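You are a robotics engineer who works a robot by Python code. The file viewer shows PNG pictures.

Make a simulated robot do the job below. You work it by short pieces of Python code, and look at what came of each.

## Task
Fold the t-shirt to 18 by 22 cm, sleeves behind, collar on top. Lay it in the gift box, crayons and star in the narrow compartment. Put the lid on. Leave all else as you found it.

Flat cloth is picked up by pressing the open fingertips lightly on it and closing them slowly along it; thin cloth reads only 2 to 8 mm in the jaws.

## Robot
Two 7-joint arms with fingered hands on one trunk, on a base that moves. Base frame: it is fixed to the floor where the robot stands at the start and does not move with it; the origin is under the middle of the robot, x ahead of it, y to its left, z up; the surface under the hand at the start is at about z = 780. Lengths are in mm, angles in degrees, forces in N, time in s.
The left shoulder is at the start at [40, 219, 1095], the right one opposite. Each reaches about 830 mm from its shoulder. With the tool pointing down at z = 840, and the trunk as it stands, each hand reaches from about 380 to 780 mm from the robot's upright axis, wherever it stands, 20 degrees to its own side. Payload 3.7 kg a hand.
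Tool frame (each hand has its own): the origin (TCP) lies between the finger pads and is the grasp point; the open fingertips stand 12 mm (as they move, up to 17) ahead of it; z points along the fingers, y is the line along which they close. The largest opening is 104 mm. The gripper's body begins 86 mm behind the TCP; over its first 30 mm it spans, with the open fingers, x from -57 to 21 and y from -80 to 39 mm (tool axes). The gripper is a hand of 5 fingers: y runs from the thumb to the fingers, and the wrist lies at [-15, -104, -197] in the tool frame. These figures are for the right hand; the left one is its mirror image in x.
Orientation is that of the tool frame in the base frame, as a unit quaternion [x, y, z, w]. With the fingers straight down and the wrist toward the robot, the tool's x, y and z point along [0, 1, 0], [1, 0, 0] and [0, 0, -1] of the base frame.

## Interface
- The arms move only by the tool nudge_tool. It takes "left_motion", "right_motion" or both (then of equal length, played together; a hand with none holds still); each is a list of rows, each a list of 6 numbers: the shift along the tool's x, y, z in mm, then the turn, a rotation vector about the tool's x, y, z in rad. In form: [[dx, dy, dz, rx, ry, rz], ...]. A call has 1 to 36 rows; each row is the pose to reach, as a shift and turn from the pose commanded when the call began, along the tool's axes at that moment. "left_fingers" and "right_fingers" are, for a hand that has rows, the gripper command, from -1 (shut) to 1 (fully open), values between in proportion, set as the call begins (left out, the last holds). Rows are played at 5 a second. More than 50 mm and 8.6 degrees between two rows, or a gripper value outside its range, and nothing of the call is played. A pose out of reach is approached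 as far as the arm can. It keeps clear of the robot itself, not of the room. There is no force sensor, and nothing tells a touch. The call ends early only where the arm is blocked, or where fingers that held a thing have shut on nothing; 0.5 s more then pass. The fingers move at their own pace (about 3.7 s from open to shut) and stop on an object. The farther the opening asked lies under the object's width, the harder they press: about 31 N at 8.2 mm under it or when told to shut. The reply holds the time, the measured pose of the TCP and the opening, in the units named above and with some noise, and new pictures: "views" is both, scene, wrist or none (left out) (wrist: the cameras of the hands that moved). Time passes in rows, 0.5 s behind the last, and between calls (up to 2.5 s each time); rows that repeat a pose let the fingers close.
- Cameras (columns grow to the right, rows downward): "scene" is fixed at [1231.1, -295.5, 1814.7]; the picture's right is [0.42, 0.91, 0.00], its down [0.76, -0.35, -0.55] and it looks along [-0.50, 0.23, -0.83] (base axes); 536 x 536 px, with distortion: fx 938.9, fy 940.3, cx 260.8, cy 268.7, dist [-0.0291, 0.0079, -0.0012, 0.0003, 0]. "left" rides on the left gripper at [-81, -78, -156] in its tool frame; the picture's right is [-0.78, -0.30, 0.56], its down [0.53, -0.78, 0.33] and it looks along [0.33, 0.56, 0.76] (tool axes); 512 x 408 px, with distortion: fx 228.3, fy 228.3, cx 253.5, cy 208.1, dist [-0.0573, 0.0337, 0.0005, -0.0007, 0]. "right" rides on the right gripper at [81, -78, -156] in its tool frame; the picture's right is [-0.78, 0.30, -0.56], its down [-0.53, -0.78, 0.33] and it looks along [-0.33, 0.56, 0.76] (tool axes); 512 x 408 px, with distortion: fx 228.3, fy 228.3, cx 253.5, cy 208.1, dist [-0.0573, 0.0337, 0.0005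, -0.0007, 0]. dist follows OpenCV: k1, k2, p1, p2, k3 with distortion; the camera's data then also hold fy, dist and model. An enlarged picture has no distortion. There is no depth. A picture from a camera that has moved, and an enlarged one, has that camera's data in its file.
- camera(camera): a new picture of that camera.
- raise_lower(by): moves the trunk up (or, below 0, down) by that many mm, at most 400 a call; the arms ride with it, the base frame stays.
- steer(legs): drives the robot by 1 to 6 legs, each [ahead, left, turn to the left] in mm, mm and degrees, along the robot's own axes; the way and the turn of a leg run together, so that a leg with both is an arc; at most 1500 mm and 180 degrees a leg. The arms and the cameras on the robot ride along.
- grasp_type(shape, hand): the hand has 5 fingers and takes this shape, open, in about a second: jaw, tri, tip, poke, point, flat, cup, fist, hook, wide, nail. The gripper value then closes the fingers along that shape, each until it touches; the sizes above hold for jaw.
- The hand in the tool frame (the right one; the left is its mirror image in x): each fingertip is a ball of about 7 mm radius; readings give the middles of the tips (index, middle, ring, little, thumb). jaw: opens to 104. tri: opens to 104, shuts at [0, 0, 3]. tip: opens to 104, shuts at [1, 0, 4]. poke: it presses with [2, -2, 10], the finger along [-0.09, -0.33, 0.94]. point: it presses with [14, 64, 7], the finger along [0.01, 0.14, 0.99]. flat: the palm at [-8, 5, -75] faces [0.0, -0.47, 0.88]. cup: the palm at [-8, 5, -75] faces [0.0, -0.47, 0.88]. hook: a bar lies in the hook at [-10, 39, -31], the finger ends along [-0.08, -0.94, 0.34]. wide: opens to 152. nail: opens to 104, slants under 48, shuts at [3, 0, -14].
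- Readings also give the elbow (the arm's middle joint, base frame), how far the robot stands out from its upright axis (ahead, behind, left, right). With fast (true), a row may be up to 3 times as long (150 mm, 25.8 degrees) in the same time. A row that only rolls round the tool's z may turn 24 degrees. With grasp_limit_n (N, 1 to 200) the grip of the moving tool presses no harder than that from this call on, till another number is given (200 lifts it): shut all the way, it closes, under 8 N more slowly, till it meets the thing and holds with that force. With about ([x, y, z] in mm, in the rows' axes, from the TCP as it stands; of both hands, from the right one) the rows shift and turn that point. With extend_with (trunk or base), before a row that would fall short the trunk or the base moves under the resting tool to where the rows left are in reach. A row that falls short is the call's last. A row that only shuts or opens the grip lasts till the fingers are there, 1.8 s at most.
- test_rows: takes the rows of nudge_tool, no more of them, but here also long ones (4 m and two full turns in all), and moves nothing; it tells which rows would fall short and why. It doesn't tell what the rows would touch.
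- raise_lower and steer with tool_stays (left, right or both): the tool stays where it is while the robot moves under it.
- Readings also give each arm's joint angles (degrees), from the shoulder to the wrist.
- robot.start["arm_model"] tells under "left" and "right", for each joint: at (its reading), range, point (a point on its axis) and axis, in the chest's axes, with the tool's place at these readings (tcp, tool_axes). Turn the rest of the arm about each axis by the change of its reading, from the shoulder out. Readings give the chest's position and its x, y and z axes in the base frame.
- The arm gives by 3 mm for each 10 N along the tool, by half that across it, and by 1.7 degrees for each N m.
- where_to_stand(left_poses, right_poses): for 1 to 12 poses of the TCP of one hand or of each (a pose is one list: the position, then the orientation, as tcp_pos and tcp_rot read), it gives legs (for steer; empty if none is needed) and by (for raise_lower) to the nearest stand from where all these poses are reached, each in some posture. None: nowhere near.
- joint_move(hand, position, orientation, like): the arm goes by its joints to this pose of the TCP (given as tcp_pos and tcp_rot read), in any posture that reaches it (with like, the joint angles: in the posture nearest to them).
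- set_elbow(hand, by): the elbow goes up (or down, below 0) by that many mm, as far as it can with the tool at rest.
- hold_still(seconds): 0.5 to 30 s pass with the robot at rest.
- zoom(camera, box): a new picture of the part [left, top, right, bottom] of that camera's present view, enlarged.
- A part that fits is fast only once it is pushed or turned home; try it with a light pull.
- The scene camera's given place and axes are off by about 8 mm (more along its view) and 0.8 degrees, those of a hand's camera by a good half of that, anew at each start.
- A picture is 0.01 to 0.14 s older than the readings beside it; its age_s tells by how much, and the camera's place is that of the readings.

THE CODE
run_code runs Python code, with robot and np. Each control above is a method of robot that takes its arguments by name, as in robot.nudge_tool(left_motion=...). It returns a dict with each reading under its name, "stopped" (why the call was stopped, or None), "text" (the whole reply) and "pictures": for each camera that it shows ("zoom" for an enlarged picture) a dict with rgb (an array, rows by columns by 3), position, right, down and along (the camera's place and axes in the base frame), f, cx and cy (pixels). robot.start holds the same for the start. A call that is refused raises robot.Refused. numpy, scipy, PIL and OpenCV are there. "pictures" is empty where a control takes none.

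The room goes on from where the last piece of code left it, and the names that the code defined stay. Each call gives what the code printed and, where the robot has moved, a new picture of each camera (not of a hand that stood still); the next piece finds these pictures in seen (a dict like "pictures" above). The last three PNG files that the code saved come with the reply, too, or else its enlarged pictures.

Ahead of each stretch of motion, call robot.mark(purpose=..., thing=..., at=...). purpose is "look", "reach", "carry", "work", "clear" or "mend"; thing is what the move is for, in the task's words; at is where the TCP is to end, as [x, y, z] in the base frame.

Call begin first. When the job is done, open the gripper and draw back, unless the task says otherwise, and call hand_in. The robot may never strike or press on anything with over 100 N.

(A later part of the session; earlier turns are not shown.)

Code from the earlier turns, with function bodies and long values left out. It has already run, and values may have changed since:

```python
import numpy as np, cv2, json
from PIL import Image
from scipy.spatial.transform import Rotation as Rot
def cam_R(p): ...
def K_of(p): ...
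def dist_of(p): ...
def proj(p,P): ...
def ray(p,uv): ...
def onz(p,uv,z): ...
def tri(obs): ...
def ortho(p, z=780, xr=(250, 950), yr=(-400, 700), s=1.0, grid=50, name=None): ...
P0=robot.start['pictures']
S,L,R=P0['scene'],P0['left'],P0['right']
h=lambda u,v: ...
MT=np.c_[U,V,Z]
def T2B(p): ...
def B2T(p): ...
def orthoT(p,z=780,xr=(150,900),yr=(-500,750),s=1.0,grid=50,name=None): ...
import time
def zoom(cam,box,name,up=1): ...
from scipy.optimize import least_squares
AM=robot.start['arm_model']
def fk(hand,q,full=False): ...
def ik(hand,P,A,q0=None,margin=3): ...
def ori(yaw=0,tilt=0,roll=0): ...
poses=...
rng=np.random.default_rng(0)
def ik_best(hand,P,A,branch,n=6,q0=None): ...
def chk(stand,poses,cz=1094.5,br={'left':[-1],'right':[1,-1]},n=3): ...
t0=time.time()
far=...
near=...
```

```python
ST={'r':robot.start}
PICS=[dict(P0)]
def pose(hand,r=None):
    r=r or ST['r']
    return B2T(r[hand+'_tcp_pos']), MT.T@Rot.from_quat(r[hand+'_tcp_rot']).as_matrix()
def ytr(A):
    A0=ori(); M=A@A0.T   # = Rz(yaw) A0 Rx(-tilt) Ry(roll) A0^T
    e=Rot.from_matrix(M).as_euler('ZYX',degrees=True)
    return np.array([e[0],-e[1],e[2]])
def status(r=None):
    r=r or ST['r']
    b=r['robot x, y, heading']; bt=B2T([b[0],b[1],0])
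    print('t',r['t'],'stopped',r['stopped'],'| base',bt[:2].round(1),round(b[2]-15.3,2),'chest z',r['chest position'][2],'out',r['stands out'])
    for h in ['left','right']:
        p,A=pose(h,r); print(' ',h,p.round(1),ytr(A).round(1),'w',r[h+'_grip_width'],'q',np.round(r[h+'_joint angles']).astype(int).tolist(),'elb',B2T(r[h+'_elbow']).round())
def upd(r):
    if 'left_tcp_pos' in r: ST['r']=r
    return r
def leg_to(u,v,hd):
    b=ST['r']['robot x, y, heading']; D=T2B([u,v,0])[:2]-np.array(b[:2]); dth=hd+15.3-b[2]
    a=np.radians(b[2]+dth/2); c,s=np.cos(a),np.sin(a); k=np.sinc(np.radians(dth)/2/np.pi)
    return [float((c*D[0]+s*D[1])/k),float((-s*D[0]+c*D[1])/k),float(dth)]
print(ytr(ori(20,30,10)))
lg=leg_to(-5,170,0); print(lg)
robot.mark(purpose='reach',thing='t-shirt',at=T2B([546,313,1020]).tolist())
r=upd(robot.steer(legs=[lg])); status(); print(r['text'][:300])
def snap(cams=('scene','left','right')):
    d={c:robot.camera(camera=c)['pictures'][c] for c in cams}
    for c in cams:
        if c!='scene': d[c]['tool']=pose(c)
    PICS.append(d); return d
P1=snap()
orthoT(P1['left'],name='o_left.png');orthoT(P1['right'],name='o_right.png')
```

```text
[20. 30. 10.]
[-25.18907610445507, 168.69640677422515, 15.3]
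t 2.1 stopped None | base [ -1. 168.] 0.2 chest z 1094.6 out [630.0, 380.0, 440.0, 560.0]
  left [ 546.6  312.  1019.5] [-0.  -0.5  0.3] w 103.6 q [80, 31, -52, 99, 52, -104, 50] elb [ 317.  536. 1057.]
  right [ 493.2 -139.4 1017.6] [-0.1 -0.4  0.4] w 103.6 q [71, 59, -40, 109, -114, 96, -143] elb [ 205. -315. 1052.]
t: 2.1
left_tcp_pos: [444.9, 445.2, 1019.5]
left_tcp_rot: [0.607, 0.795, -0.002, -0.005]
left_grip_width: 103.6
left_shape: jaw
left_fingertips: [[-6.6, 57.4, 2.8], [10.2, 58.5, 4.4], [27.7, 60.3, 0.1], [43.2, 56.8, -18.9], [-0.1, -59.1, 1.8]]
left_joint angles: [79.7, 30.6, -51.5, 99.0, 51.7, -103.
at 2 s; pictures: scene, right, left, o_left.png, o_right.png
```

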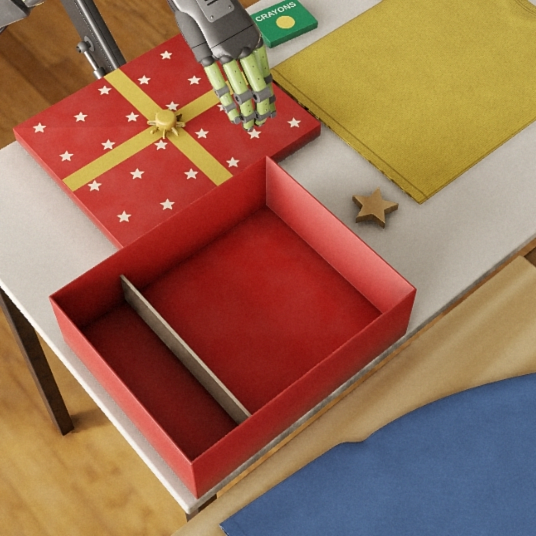

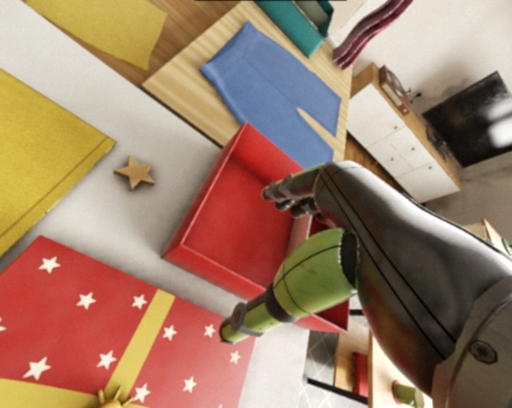

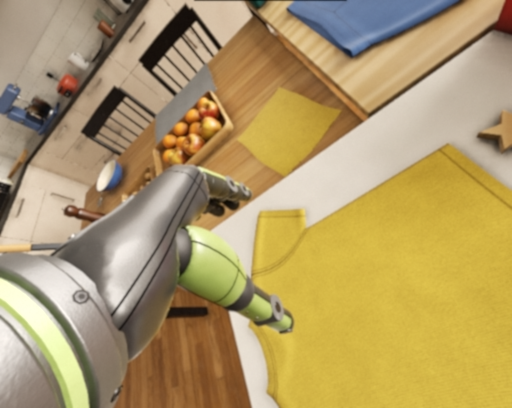

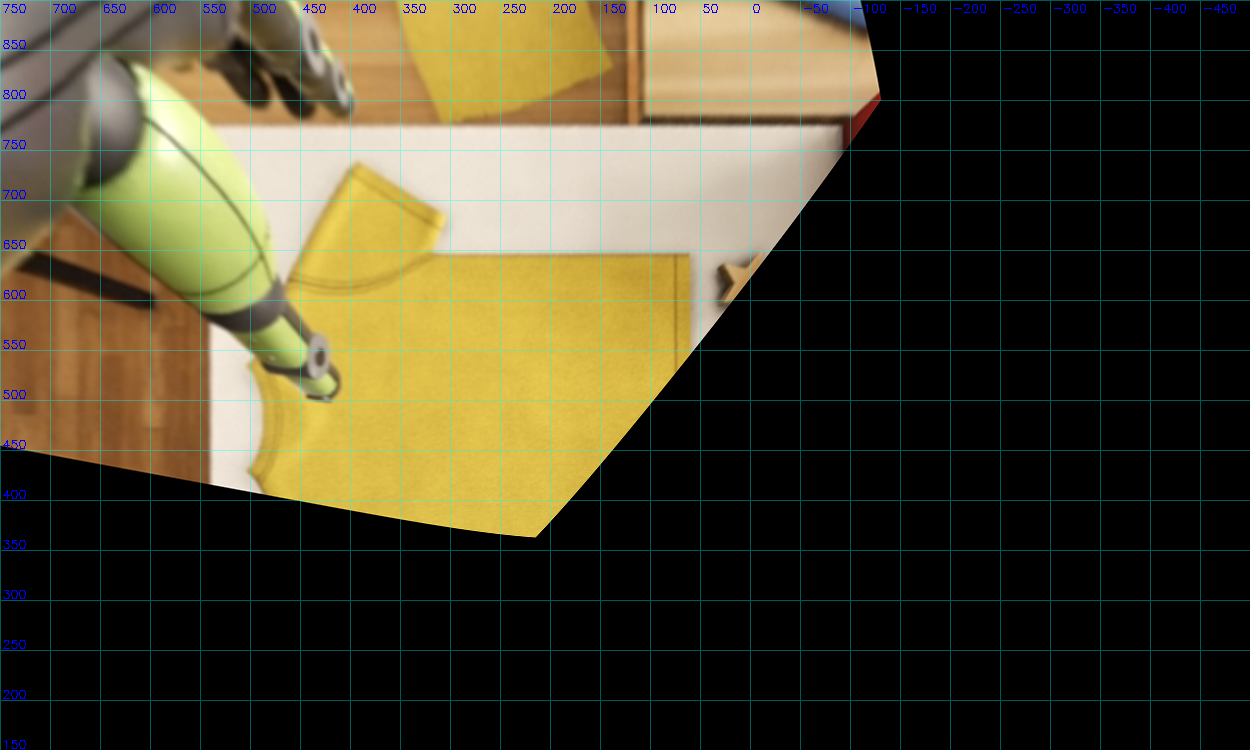

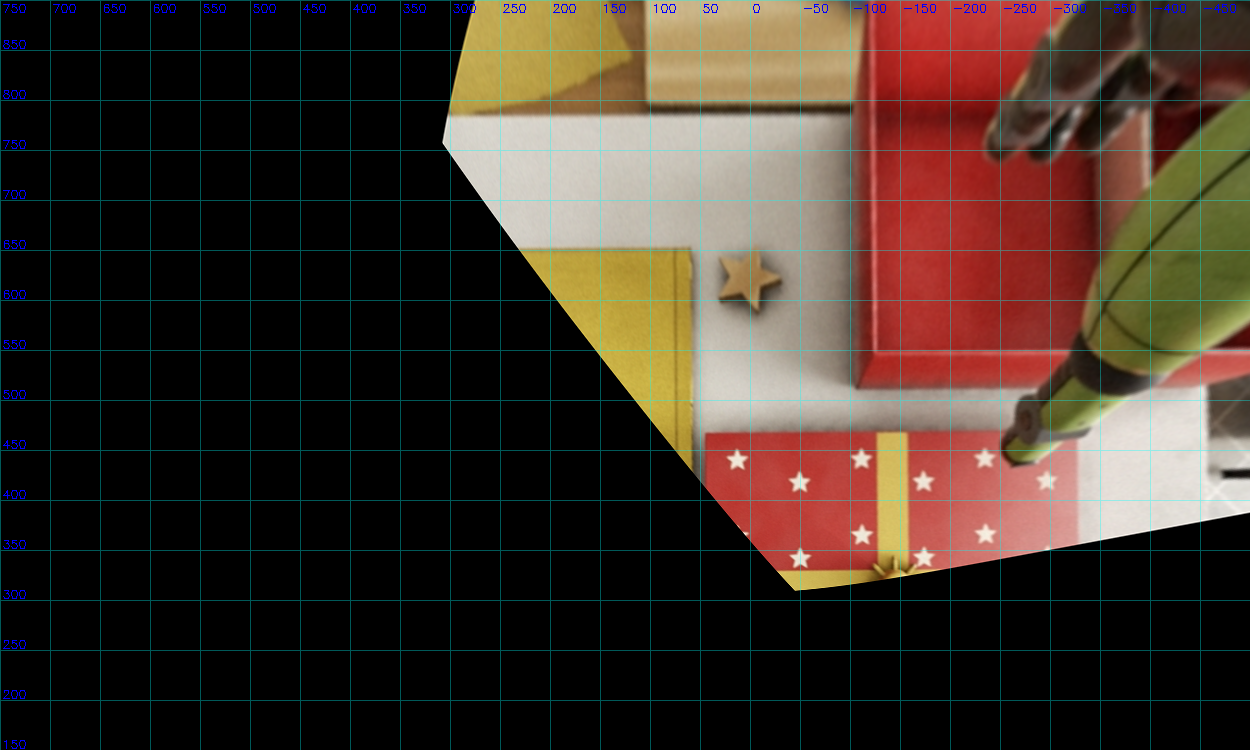

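```python
from scipy import ndimage as ndi
def lid_stars(p,z=820,rng_=((190,470),(-300,50))):
    rgb=p['rgb'].astype(float)
    g=rgb[...,2]; red=(rgb[...,0]>1.5*rgb[...,1])
    m=(g>130)&(rgb[...,1]>150)
    lab,n=ndi.label(m); out=[]
    for i in range(1,n+1):
        mk=lab==i; a=mk.sum()
        if a<15 or a>900: continue
        ring=ndi.binary_dilation(mk,iterations=5)&~ndi.binary_dilation(mk,iterations=3)
        if red[ring].mean()<0.9: continue
        big=ndi.binary_dilation(mk,iterations=3)
        if big[0].any() or big[-1].any() or big[:,0].any() or big[:,-1].any(): continue
        w=np.clip(g-np.median(g[ring&red])-15,0,None)*big
        cy,cx=ndi.center_of_mass(w)
        P=B2T(onz(p,(cx,cy),z))
        if rng_[0][0]<P[0]<rng_[0][1] and rng_[1][0]<P[1]<rng_[1][1]: out.append(((cx,cy),P))
    return out
views={'S':P0['scene'],'L0':P0['left'],'R0':P0['right'],'L1':P1['left'],'R1':P1['right']}
OBS=[]
ref=lid_stars(views['S']); print(len(ref))
for k,p in views.items():
    for uv,P in lid_stars(p):
        d=[np.linalg.norm(P-q[1]) for q in ref]; j=int(np.argmin(d))
        if d[j]<22: OBS.append((k,f's{j}',uv,0.4))
    print(k,sum(o[0]==k for o in OBS))
for k in ['left','right']:
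    im=Image.fromarray(P1[k]['rgb']); im.resize((im.width*2,im.height*2),Image.LANCZOS).save(f'{k}_1.png')
```

```text
18
S 18
L0 3
R0 2
L1 0
R1 7
at 2 s; pictures: left_1.png, right_1.png
```

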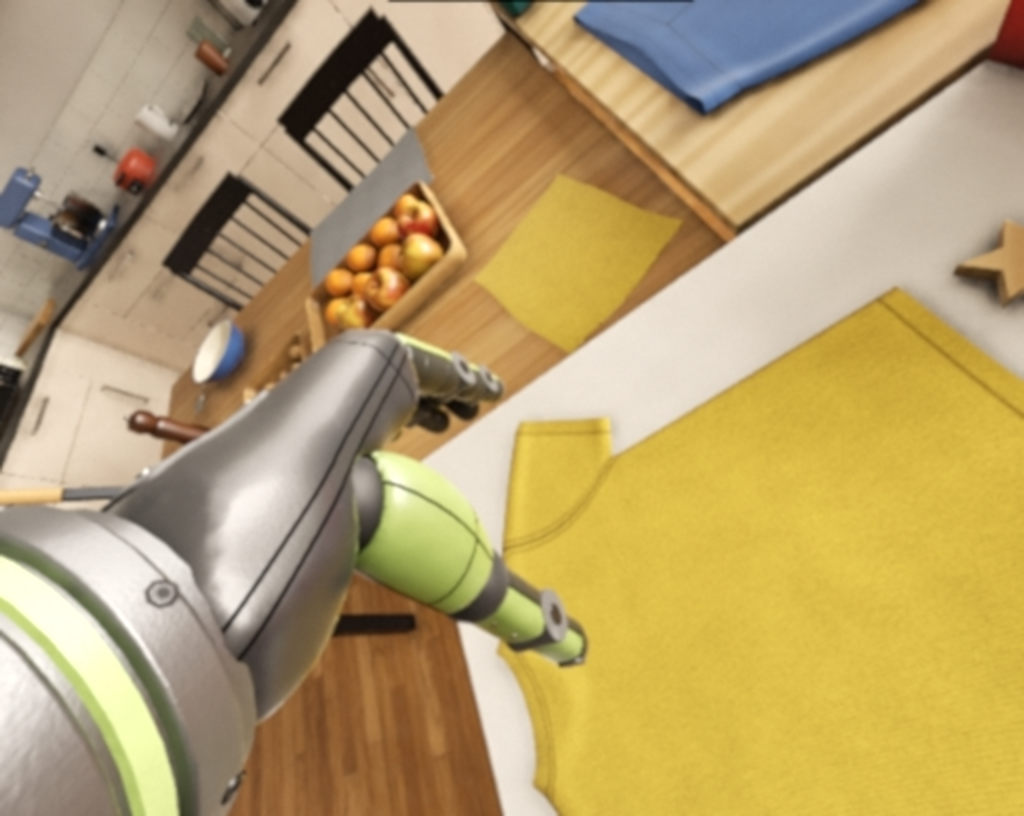

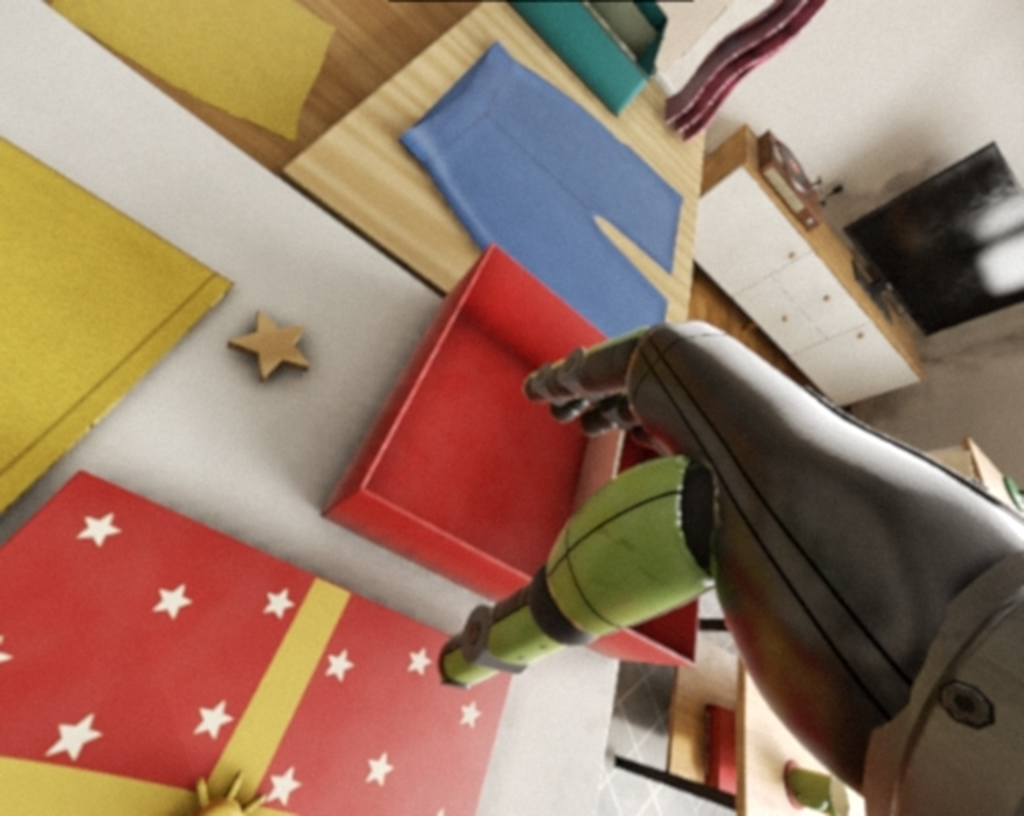

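```python
man={
'rimNL':{'S':(533,313),'L0':(817,497),'R1':(364,487)},
'rimFL':{'S':(832,579),'L0':(552,287),'R1':(493,244)},
'rimNR':{'S':(101,595),'R0':(432,383),'R1':(694,665)},
'rimFR':{'S':(385,923),'R0':(470,158)},
'botNL':{'L0':(819,522),'R1':(326,515)},
'hemF':{'S':(842,407),'L0':(562,533),'L1':(896,287),'R1':(233,285)},
'lidFL':{'S':(640,245),'L0':(720,711),'R1':(81,471)},
'star':{'S':(752,411),'L0':(624,517),'R1':(271,346)},
'cuffT':{'L0':(329,657),'L1':(519,422)},
'cuffB':{'L0':(389,653),'L1':(609,418)},
'pit':{'L0':(394,691),'L1':(613,457)},
'divF':{'L0':(753,117),'R0':(369,141)},
}
OBS=[o for o in OBS if o[1][0]=='s' and o[1]!='star']
for n,d in man.items():
    for k,uv in d.items(): OBS.append((k,n,h(*uv),0.8))
def corr(p,d):
    q=dict(p); Rc=cam_R(p)   # delta in camera axes
    q['position']=np.array(p['position'])+d[:3]@Rc
    Rn=Rot.from_rotvec(d[3:]).as_matrix().T@Rc
    q['right'],q['down'],q['along']=Rn
    return q
def BA(views,OBS,flat={}):
    names=sorted({o[1] for o in OBS if sum(x[1]==o[1] for x in OBS)>1})
    obs=[o for o in OBS if o[1] in names]
    vk=[k for k in views if k[0]!='S']
    X0=np.array([tri([(views[o[0]],o[2]) for o in obs if o[1]==n])[0] for n in names])
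    nv=len(vk); sc=np.r_[[1,1,1],[.002]*3]
    def unpack(x):
        cal={c:x[6*i:6*i+6]*sc for i,c in enumerate('SLR')}
        pv={k:x[18+6*i:24+6*i]*sc for i,k in enumerate(vk)}
        return cal,pv,x[18+6*nv:].reshape(-1,3)
    def f(x):
        cal,pv,X=unpack(x); res=[]
        for k in views:
            q=corr(views[k],cal[k[0]]+(pv[k] if k in pv else 0))
            oo=[o for o in obs if o[0]==k]
            if not oo: continue
            uv=proj(q,X[[names.index(o[1]) for o in oo]])
            res.append(((uv-np.array([o[2] for o in oo]))/np.array([o[3] for o in oo])[:,None]).ravel())
        res.append(cal['S']/np.r_[5,5,10,[.009]*3])
        for c in 'LR': res.append(cal[c]/np.r_[3,3,3,[.005]*3])
        for k in vk: res.append(pv[k]/np.r_[1.5,1.5,1.5,[.003]*3])
        for grp in flat:
            zz=np.array([X[names.index(n),2] for n in grp if n in names]); res.append((zz-zz.mean())/0.5)
        return np.concatenate(res)
    r=least_squares(f,np.r_[np.zeros(18+6*nv),X0.ravel()],loss='soft_l1')
    cal,pv,X=unpack(r.x)
    return cal,pv,dict(zip(names,B2T(X))),r
flat=[[f's{i}' for i in range(18)]+['lidFL'],['rimNL','rimFL','rimNR','rimFR'],['hemF','cuffT','cuffB','pit']]
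CAL,PV,XP,rr=BA(views,OBS,flat)
print('cost',rr.cost,len(rr.fun))
for c in CAL: print(c,CAL[c][:3].round(1),np.degrees(CAL[c][3:]).round(2))
for c in PV: print(c,PV[c][:3].round(1),np.degrees(PV[c][3:]).round(2))
for n in XP: print(n,XP[n].round(1))
def C(p,c): return corr(p,CAL[c[0].upper()])
orthoT(C(P1['scene'],'S'),z=782,name='o_scene.png')
```

```text
cost 13.057084027321011 161
S [-2.8  3.5  5.4] [ 0.01 -0.18 -0.  ]
L [ -4.9  -1.5 -10.8] [-0.04  0.07 -0.24]
R [-3.6  0.9  2.8] [0.03 0.1  0.  ]
L0 [-0.4 -0.4 -0.6] [-0.01  0.05 -0.09]
R0 [-0.5  0.2  0.2] [-0.02 -0.02 -0.01]
L1 [-0.3  0.1 -0.2] [-0.01 -0.02  0.01]
R1 [-0.1 -0.   0.3] [0.03 0.05 0.01]
botNL [ 511.4 -106.1  788.7]
cuffB [683.2 304.7 785.8]
cuffT [738.4 396.1 785.8]
divF [ 776.4 -338.7  843.2]
hemF [645.8  57.6 785.7]
lidFL [462.8  35.  810.6]
pit [646.  317.9 785.8]
rimFL [ 776.6 -103.2  887.9]
rimFR [ 776.5 -430.   887.8]
rimNL [ 511.5 -106.   887.8]
rimNR [ 512.5 -433.5  887.8]
s10 [ 370.4 -106.1  810.5]
s11 [418.3 -49.4 810.4]
s13 [ 439.6 -105.9  810.5]
s14 [ 371.1 -218.9  810.6]
s15 [ 419.  -162.3  810.6]
s16 [ 439.9 -218.4  810.6]
s17 [ 419.3 -275.1  810.6]
s8 [438.8   7.4 810.4]
star [611.9   2.1 793.5]
at 2 s; pictures: o_scene.png
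```

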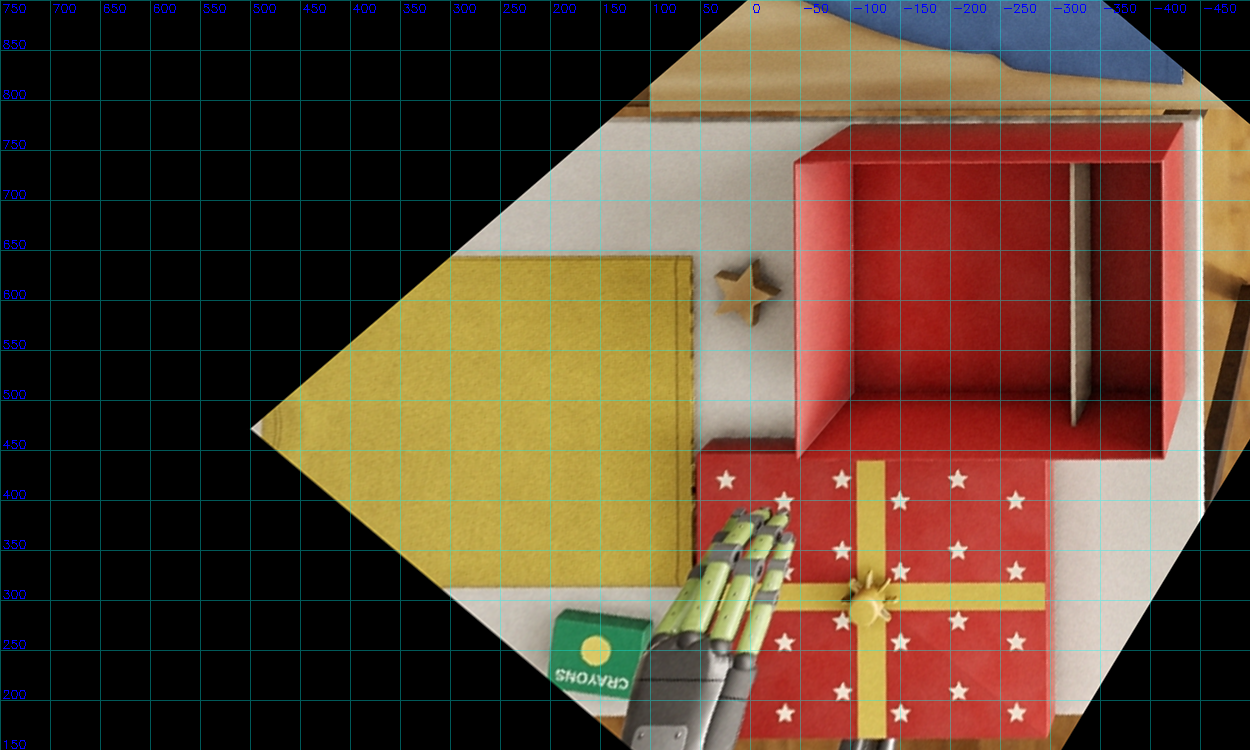

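```python
def chest(r=None):
    r=r or ST['r']
    return B2T(r['chest position']), MT.T@np.array(r['chest axes']).T
def to_chest(p,A):
    c,Rc=chest(); return Rc.T@(np.array(p,float)-c),Rc.T@A
def from_chest(p,A):
    c,Rc=chest(); return Rc@p+c,Rc@A
q0=np.array(ST['r']['right_joint angles'])
print(from_chest(*fk('right',q0))[0], pose('right')[0])
for tgt,o in [((600,90,930),(0,0)),((600,60,980),(0,15)),((600,90,900),(0,20))]:
    q1,e,mg=ik_best('right',*to_chest(tgt,ori(*o)),-1,6)
    print(tgt,q1.round(),e.round(1),mg.round())
    p0=pose('right')[0];d=np.array(tgt)-p0;d/=np.linalg.norm(d)
    for s in np.linspace(0,1,9):
        p,A=from_chest(*fk('right',q0+(q1-q0)*s)); print('  ',p.round(),A[:,2].round(2),np.linalg.norm(np.cross(p-p0,d)).round())
```

```text
[ 491.23705024 -138.40440472 1019.0594466 ] [ 493.20102284 -139.38253501 1017.6       ]
(600, 90, 930) [ 86.  25. -79.  85.  54. -80.  60.] 0.0 35.0
   [ 491. -138. 1019.] [-0.01  0.01 -1.  ] 3.0
   [ 498.    8. 1054.] [-0.09  0.65 -0.75] 98.0
   [ 492.  102. 1143.] [-0.19  0.98 -0.1 ] 216.0
   [ 520.  126. 1235.] [-0.01  0.81  0.58] 301.0
   [ 588.  106. 1272.] [0.48 0.36 0.8 ] 327.0
   [ 663.   81. 1230.] [ 0.91 -0.02  0.41] 296.0
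   [ 699.   74. 1129.] [ 0.94 -0.17 -0.29] 220.0
   [ 675.   81. 1016.] [ 0.55 -0.12 -0.83] 114.0
   [600.  90. 930.] [-0.  0. -1.] 0.0
(600, 60, 980) [ 83.  33. -71. 100.  40. -81.  63.] 0.0 34.0
   [ 491. -138. 1019.] [-0.01  0.01 -1.  ] 3.0
   [ 496.    3. 1057.] [-0.05  0.64 -0.77] 88.0
   [ 483.   96. 1144.] [-0.17  0.98 -0.14] 198.0
   [ 495.  120. 1239.] [-0.05  0.84  0.54] 284.0
   [ 546.   98. 1289.] [0.37 0.4  0.84] 314.0
   [ 614.   68. 1267.] [ 0.83 -0.01  0.55] 286.0
   [ 659.   53. 1184.] [ 0.98 -0.17 -0.09] 212.0
   [ 654.   55. 1076.] [ 0.72 -0.12 -0.68] 110.0
   [600.  60. 980.] [ 0.26  0.   -0.97] 0.0
(600, 90, 900) [ 75.  30. -80. 101.  24. -76.  74.] 0.0 39.0
   [ 491. -138. 1019.] [-0.01  0.01 -1.  ] 3.0
   [ 499.    2. 1040.] [-0.06  0.62 -0.78] 93.0
   [ 489.  100. 1106.] [-0.15  0.97 -0.19] 201.0
   [ 502.  138. 1180.] [-0.01  0.88  0.47] 278.0
   [ 549.  134. 1216.] [0.42 0.5  0.75] 301.0
   [ 610.  115. 1188.] [0.86 0.12 0.49] 272.0
   [ 649.  103. 1105.] [ 0.99 -0.07 -0.11] 203.0
   [645.  98. 999.] [ 0.75 -0.07 -0.66] 108.0
   [600.  90. 900.] [ 0.34  0.   -0.94] 0.0
at 2 s; pictures: none, as the robot has not moved
```

```python
from scipy.interpolate import PchipInterpolator, CubicSpline
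CMD={}
def sync(hands=('left','right')):
    for h_ in hands: CMD[h_]=pose(h_)
sync()
def cur6(hand):
    p,A=CMD[hand]; return np.r_[p,ytr(A)]
def full6(w,prev):
    w=list(w); return np.array(w+list(prev[len(w):]),float)
def path(hand,wps,n,ease=True,start=None):
    """smooth path through waypoints [u,v,z,yaw,tilt,roll] in n rows"""
    W=[cur6(hand) if start is None else np.array(start,float)]
    for w in wps: W.append(full6(w,W[-1]))
    W=np.array(W); d=np.diff(W,axis=0)
    seg=np.maximum(np.linalg.norm(d[:,:3],axis=1),4*np.linalg.norm(d[:,3:],axis=1))+1e-6
    s=np.r_[0,np.cumsum(seg)]/seg.sum()
    t=np.arange(1,n+1)/n
    if ease: t=0.5*t+0.5*(3*t*t-2*t**3)
    return PchipInterpolator(s,W)(t)
def rows(hand,W):
    p0,A0=CMD[hand]; out=[]
    for w in W:
        out.append([float(x) for x in np.r_[A0.T@(np.array(w[:3])-p0),Rot.from_matrix(A0.T@ori(*w[3:6])).as_rotvec()]])
    return out
def gcmd(w): return float(np.clip(w/52-1,-1,1))
def go(left=None,right=None,lw=None,rw=None,test=False,quiet=False,**kw):
    a={}
    if left is not None: a['left_motion']=rows('left',left)
    if right is not None: a['right_motion']=rows('right',right)
    if test:
        r=robot.test_rows(**a); print(r['text']); return r
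    if lw is not None: a['left_fingers']=gcmd(lw)
    if rw is not None: a['right_fingers']=gcmd(rw)
    r=upd(robot.nudge_tool(**a,**kw))
    for h_,W in (('left',left),('right',right)):
        if W is None: continue
        CMD[h_]=(np.array(W[-1][:3],float),ori(*W[-1][3:6]))
        if not quiet: print(h_,'meas-cmd',(pose(h_)[0]-CMD[h_][0]).round(1),(ytr(pose(h_)[1])-ytr(CMD[h_][1])).round(1))
    if r['stopped']:
        print('STOPPED',r['stopped']); print(r['text'][:600]); sync([h_ for h_,W in (('left',left),('right',right)) if W is not None])
    if not quiet: status()
    return r
Lp=[[547+60,335,960,-12,0,0],[680,355,870,-29,0,0],[686,359,825,-31,0,0],[686,359,797,-31,0,0],[660,370,850,-25,5,0],[570,370,905,-5,15,0],[490,370,860,10,25,0],[460,370,808,15,30,0],[420,360,830,15,30,0]]
Rp=[[560,20,975,0,0,0],[610,100,880,0,0,0],[619,105,825,0,0,0],[619,105,797,0,0,0],[605,105,820,0,4,0],[570,105,840,0,10,0],[545,105,825,0,16,0],[530,105,808,0,20,0],[490,105,830,0,20,0]]
go(left=Lp,right=Rp,test=True);
```

```text
every row is in reach
left fingertips at the last pose, as now bent (base frame): [[357.0, 479.0, 857.0], [349.0, 494.0, 857.0], [340.0, 508.0, 861.0], [322.0, 515.0, 876.0], [266.0, 433.0, 800.0]]
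right fingertips at the last pose, as now bent (base frame): [[496.0, 251.0, 848.0], [502.0, 235.0, 848.0], [505.0, 218.0, 852.0], [501.0, 202.0, 869.0], [391.0, 216.0, 809.0]]
at 2 s; pictures: scene
```

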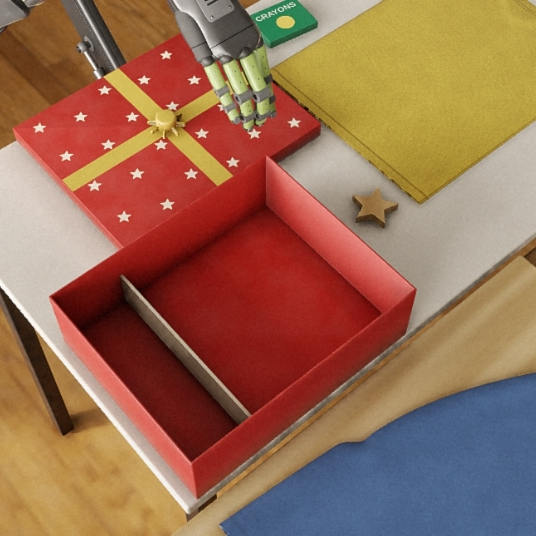

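```python
robot.mark(purpose='reach',thing='t-shirt far sleeve and hem corner',at=T2B([619,100,797]).tolist())
Lw=path('left',[[620,337,955,-14,0,0],[678,355,870,-29,0,0],[684,359,820,-31,0,0]],14)
Rw=path('right',[[560,15,975,0,0,0],[610,92,885,0,0,0],[619,100,820,0,0,0]],14)
r=go(Lw,Rw,lw=40,rw=34)
print(r['left_fingertips'],r['right_fingertips'])
P2=snap()
def tips(hand,r=None):
    r=r or ST['r']; p,A=pose(hand,r); return np.array(r[hand+'_fingertips'])@A.T+p
print(tips('left').round(1),tips('right').round(1))
def mark_img(p,pts,name,up=2,col=(0,0,255)):
    im=cv2.resize(np.ascontiguousarray(p['rgb']),None,fx=up,fy=up,interpolation=cv2.INTER_CUBIC)
    for uv in proj(p,T2B(pts)):
        cv2.circle(im,(int(uv[0]*up+(up-1)/2),int(uv[1]*up+(up-1)/2)),3,col,-1)
    Image.fromarray(im).save(name)
for hd in ['left','right']:
    t=tips(hd); g=t.copy(); g[:,2]=785
    mark_img(C(P2[hd],hd),np.r_[t,g],hd+'_2.png')
```

```text
left meas-cmd [-0.8 -0.2  1.3] [0.3 0.  0. ]
right meas-cmd [-1.   0.3  1.9] [-0.2  0.2  0.1]
t 6.0 stopped None | base [ -1.  167.9] 0.2 chest z 1094.1 out [760.0, 380.0, 410.0, 380.0]
  left [683.2 358.8 821.3] [-30.7  -0.    0. ] w 38.3 q [67, 24, -51, 52, 63, -62, -14] elb [317. 501. 990.]
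  right [618.  100.3 821.9] [-0.2  0.2  0.1] w 33.3 q [65, 18, -64, 79, -146, 78, -127] elb [ 319. -133.  974.]
[[-6.2, 27.0, 3.7], [11.0, 27.0, 4.3], [27.1, 28.4, -0.4], [42.1, 30.6, -11.8], [-0.6, -28.4, 2.3]] [[5.5, 23.5, 4.6], [-11.7, 24.2, 4.0], [-27.1, 25.0, -0.3], [-43.0, 27.2, -12.5], [0.3, -24.9, 2.3]]
[[703.2 339.7 817.6]
 [712.  354.5 817. ]
 [721.5 367.6 821.7]
 [731.  379.4 833.1]
 [658.5 372.8 819. ]] [[641.5 105.7 817.4]
 [642.1  88.5 817.9]
 [642.9  73.1 822.2]
 [645.   57.2 834.4]
 [593.1 100.7 819.5]]
at 6 s; pictures: scene, right, left, left_2.png, right_2.png
```

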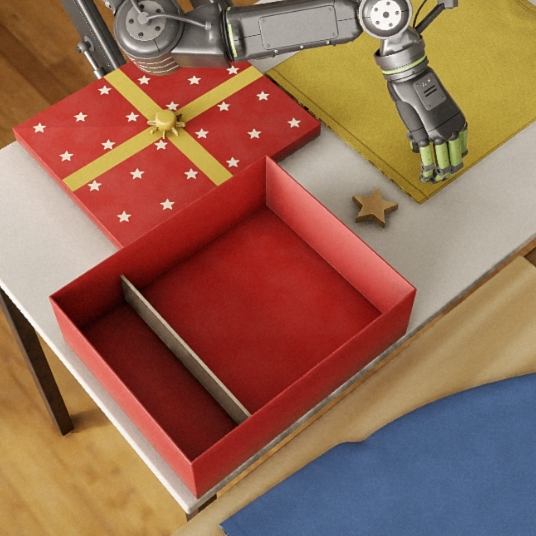

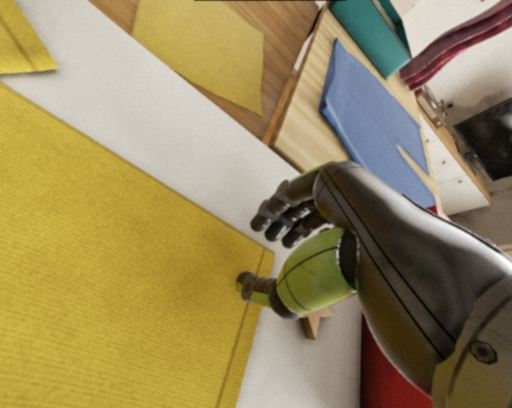

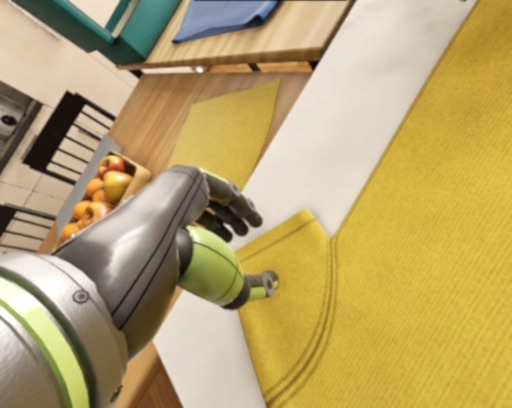

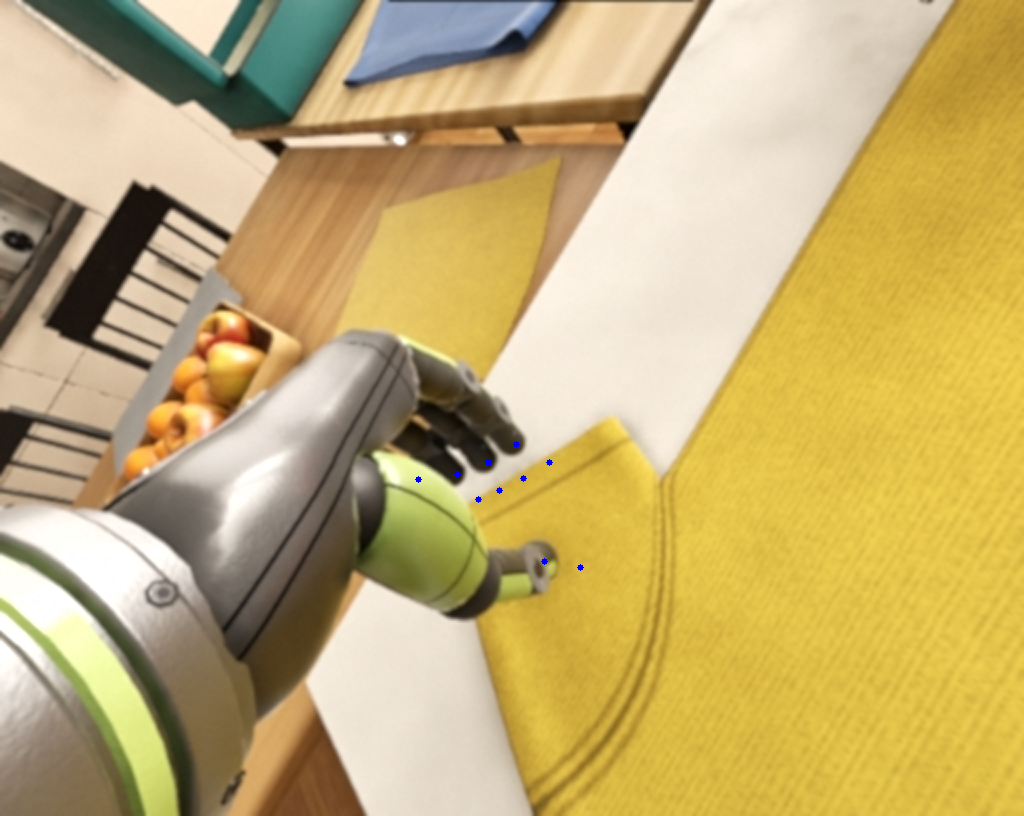

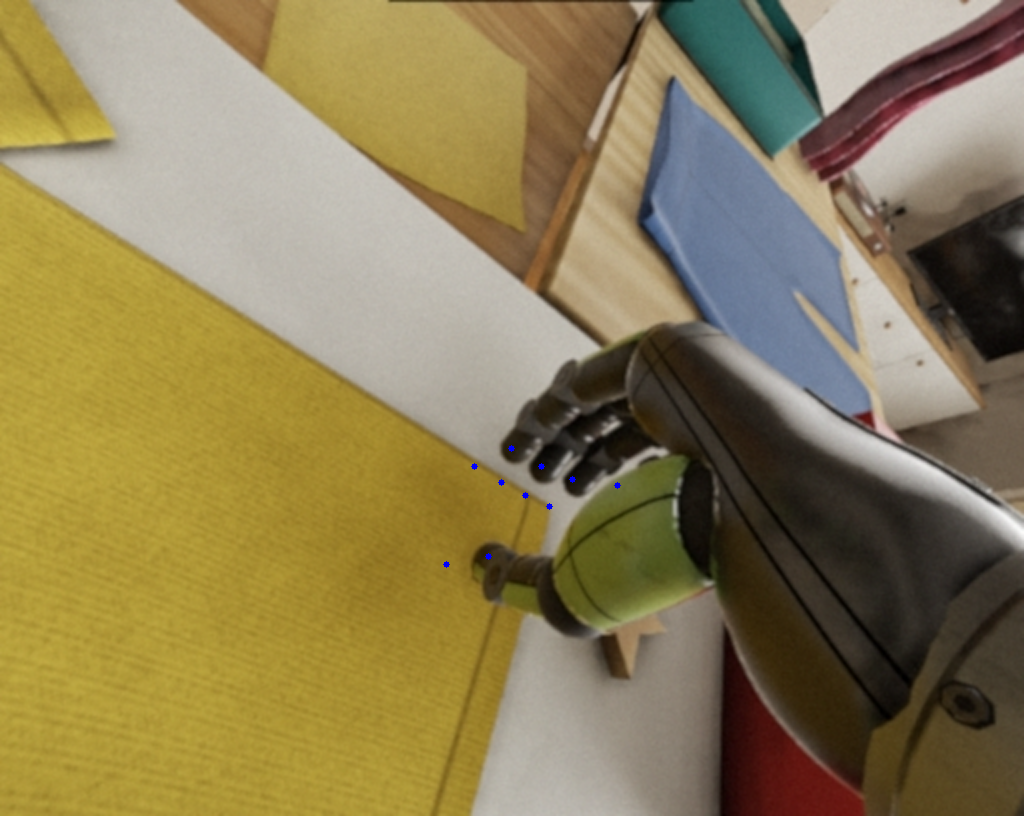

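```python
Lw=path('left',[[685.5,358,793,-31,2,0]],5)
Rw=path('right',[[619.5,100,792.5,0,2,0]],5)
r=go(Lw,Rw)
print(r['left_fingertips'],r['right_fingertips'])
print(tips('left').round(1),tips('right').round(1))
def zoomtips(hd,name,half=70):
    p=robot.camera(camera=hd)['pictures'][hd]
    uv=proj(C(p,hd),T2B(pose(hd)[0]))[0]
    return zoom(hd,[int(uv[0]-half),int(uv[1]-half*0.8),int(uv[0]+half),int(uv[1]+half*0.8)],name,1.5)
zoomtips('left','zl.png');zoomtips('right','zr.png');
z=zoom('scene',[390,130,490,230],'zs.png',1.5)
```

```text
left meas-cmd [-0.3  0.2  1.7] [ 0.   0.2 -0.1]
right meas-cmd [-0.6  0.   1.8] [-0.1 -0.2  0.1]
t 7.5 stopped None | base [ -1.  167.9] 0.2 chest z 1094.1 out [760.0, 380.0, 400.0, 380.0]
  left [685.2 358.2 794.7] [-31.    2.2  -0.1] w 38.3 q [64, 23, -50, 51, 64, -57, -16] elb [310. 501. 975.]
  right [618.9 100.  794.3] [-0.1  1.8  0.1] w 33.3 q [63, 19, -66, 78, -149, 74, -125] elb [ 312. -135.  961.]
[[-6.2, 27.0, 3.7], [11.0, 27.0, 4.3], [27.1, 28.4, -0.4], [42.1, 30.6, -11.8], [-0.6, -28.4, 2.3]] [[5.5, 23.5, 4.6], [-11.7, 24.2, 4.0], [-27.1, 25.0, -0.3], [-43.0, 27.2, -12.5], [0.3, -24.9, 2.3]]
[[705.3 338.9 792.1]
 [714.1 353.6 791.4]
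 [723.5 366.8 796.2]
 [732.7 378.8 807.6]
 [660.6 372.2 791.3]] [[642.6 105.5 790.5]
 [643.2  88.3 791. ]
 [643.9  72.9 795.3]
 [645.7  57.  807.6]
 [594.1 100.4 791.2]]
at 7 s; pictures: scene, right, left, zl.png, zr.png, zs.png
```

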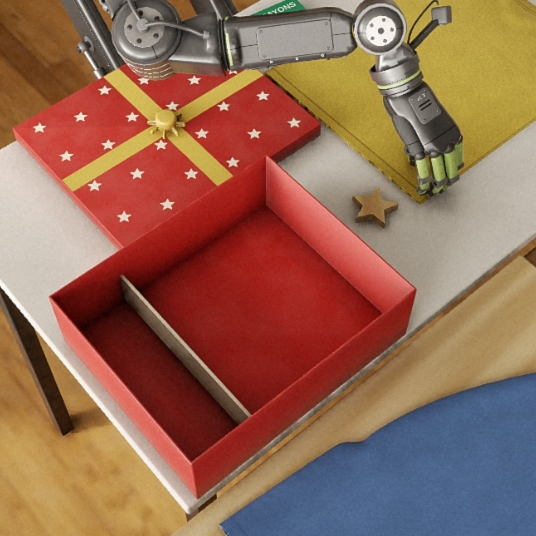

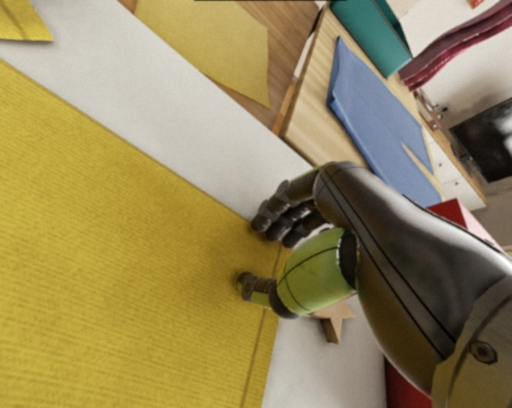

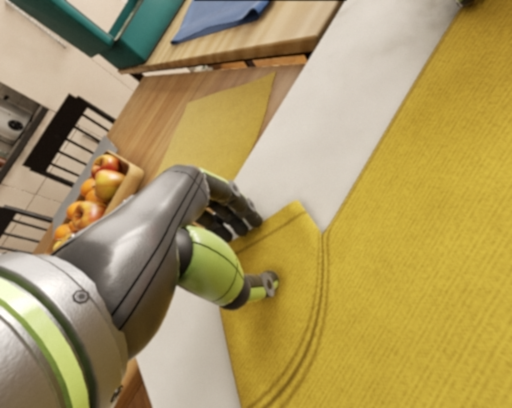

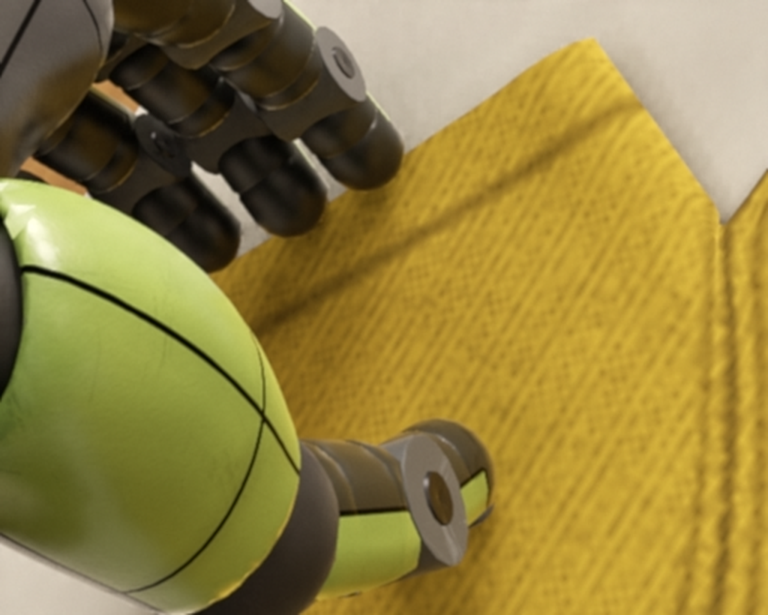

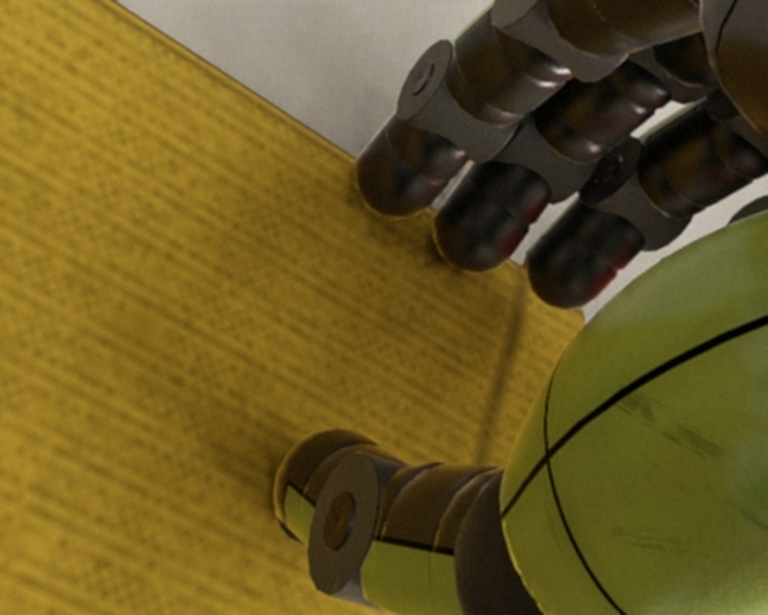

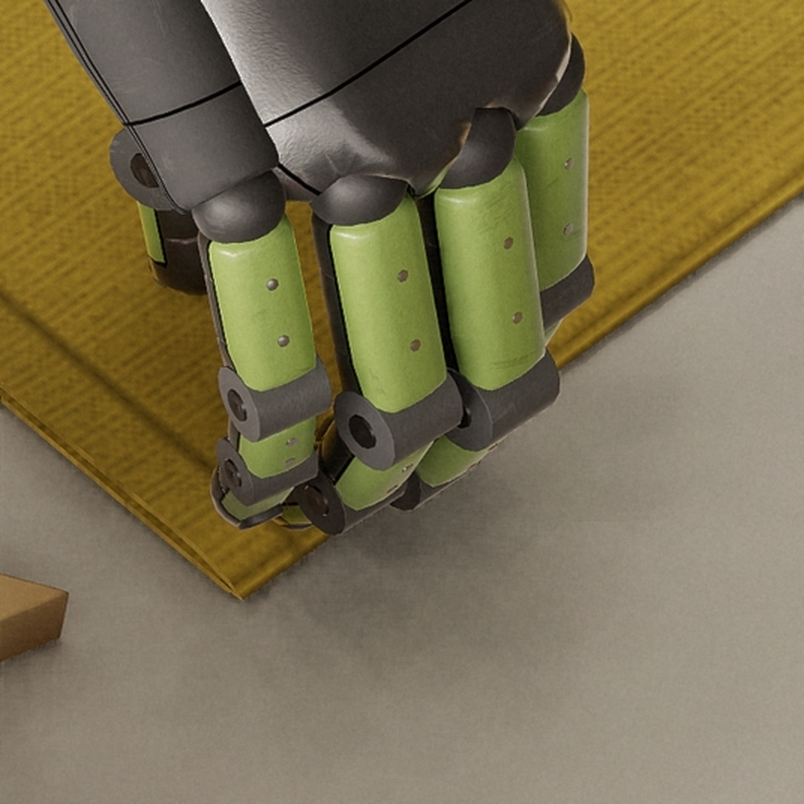

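```python
r=go(path('left',[[685.5,358,789]],2),path('right',[[619.5,100,788.5]],2))
print(r['left_fingertips'],r['right_fingertips'])
zoomtips('left','zl.png');zoomtips('right','zr.png');
```

```text
left meas-cmd [-0.3 -0.1  4.4] [ 0.   0.2 -0.1]
right meas-cmd [-1.3  0.4  4.5] [-0.1  0.1  0. ]
t 8.4 stopped None | base [ -1.  167.9] 0.2 chest z 1094.3 out [760.0, 380.0, 400.0, 380.0]
  left [685.2 357.9 793.4] [-31.    2.2  -0.1] w 38.6 q [64, 23, -50, 50, 64, -57, -17] elb [310. 499. 975.]
  right [618.2 100.4 793. ] [-0.1  2.1  0. ] w 33.7 q [63, 19, -66, 78, -150, 73, -125] elb [ 313. -134.  961.]
[[-6.2, 27.0, 3.7], [11.0, 27.0, 4.3], [27.1, 28.4, -0.4], [42.1, 30.6, -11.8], [0.9, -29.1, 2.6]] [[5.5, 23.5, 4.6], [-11.7, 24.2, 4.0], [-27.1, 25.0, -0.3], [-43.0, 27.2, -12.5], [0.1, -23.7, 3.0]]
at 8 s; pictures: scene, zl.png, zr.png
```

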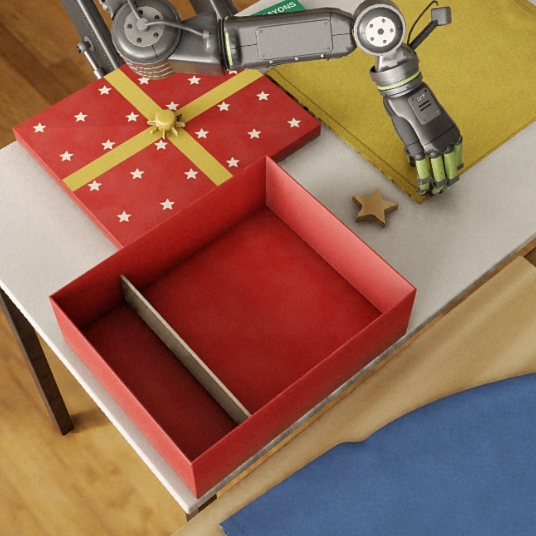

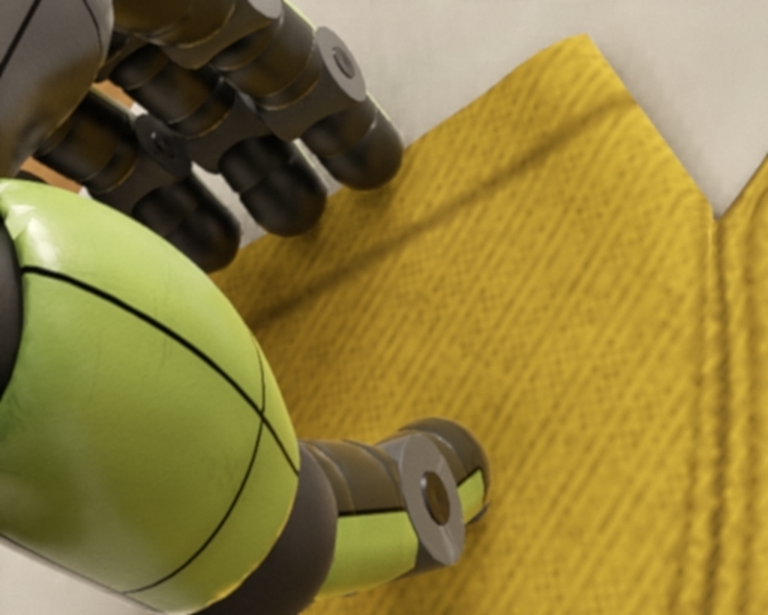

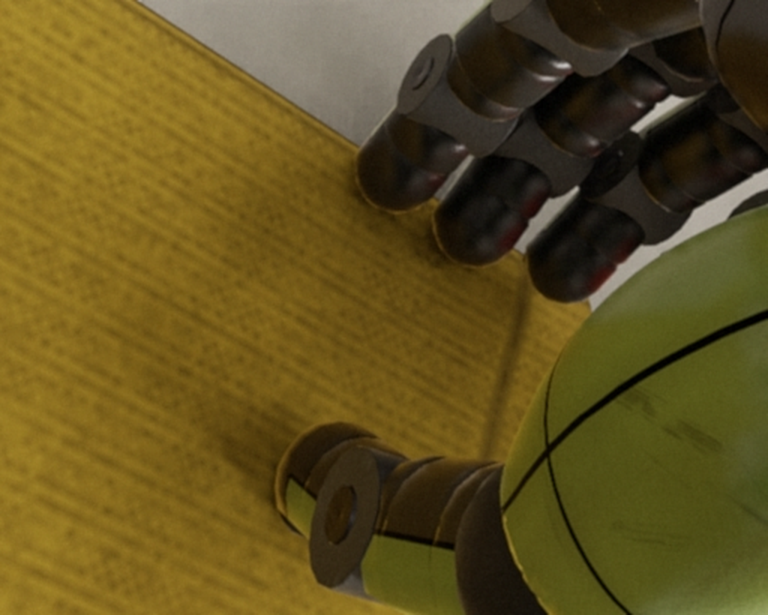

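```python
robot.mark(purpose='work',thing='t-shirt far side',at=T2B([606,100,790]).tolist())
def pinch_rows(hand,dy,n,nmove,dz=0.8):
    c=cur6(hand); y=CMD[hand][1][:,1].copy(); y[2]=0; y/=np.linalg.norm(y)
    W=[]
    for i in range(1,n+1):
        w=c.copy(); w[:3]+=y*dy*min(1,i/nmove); w[2]+=dz*min(1,i/2); W.append(w)
    return np.array(W)
r=go(pinch_rows('left',-15,9,6),pinch_rows('right',-13,9,5),lw=0,rw=0)
print(r['left_fingertips'],r['right_fingertips'])
zoomtips('left','zl.png');zoomtips('right','zr.png');z=zoom('scene',[380,120,480,220],'zs.png',1.5)
```

```text
left meas-cmd [-0.7 -0.2  3.1] [ 0.   0.2 -0.1]
right meas-cmd [-0.8  0.6  4.1] [-0.   0.1  0. ]
t 10.7 stopped None | base [ -1.  167.9] 0.2 chest z 1094.1 out [730.0, 380.0, 420.0, 390.0]
  left [672.  365.5 792.9] [-31.    2.2  -0.1] w 0.0 q [62, 26, -49, 56, 63, -58, -14] elb [300. 516. 968.]
  right [605.7 100.6 793.4] [-0.   2.1  0. ] w 0.0 q [62, 20, -67, 82, -150, 75, -123] elb [ 308. -141.  958.]
[[-7.3, 3.5, 3.9], [8.8, 3.4, 4.6], [28.0, 0.0, 1.6], [43.2, 0.3, -11.1], [0.2, -10.5, 2.5]] [[6.1, 3.9, 4.9], [-10.1, -2.6, 3.2], [-26.5, 0.8, 0.8], [-42.5, 2.2, -12.1], [0.3, -8.1, 3.0]]
at 12 s; pictures: scene, right, left, zl.png, zr.png, zs.png
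```

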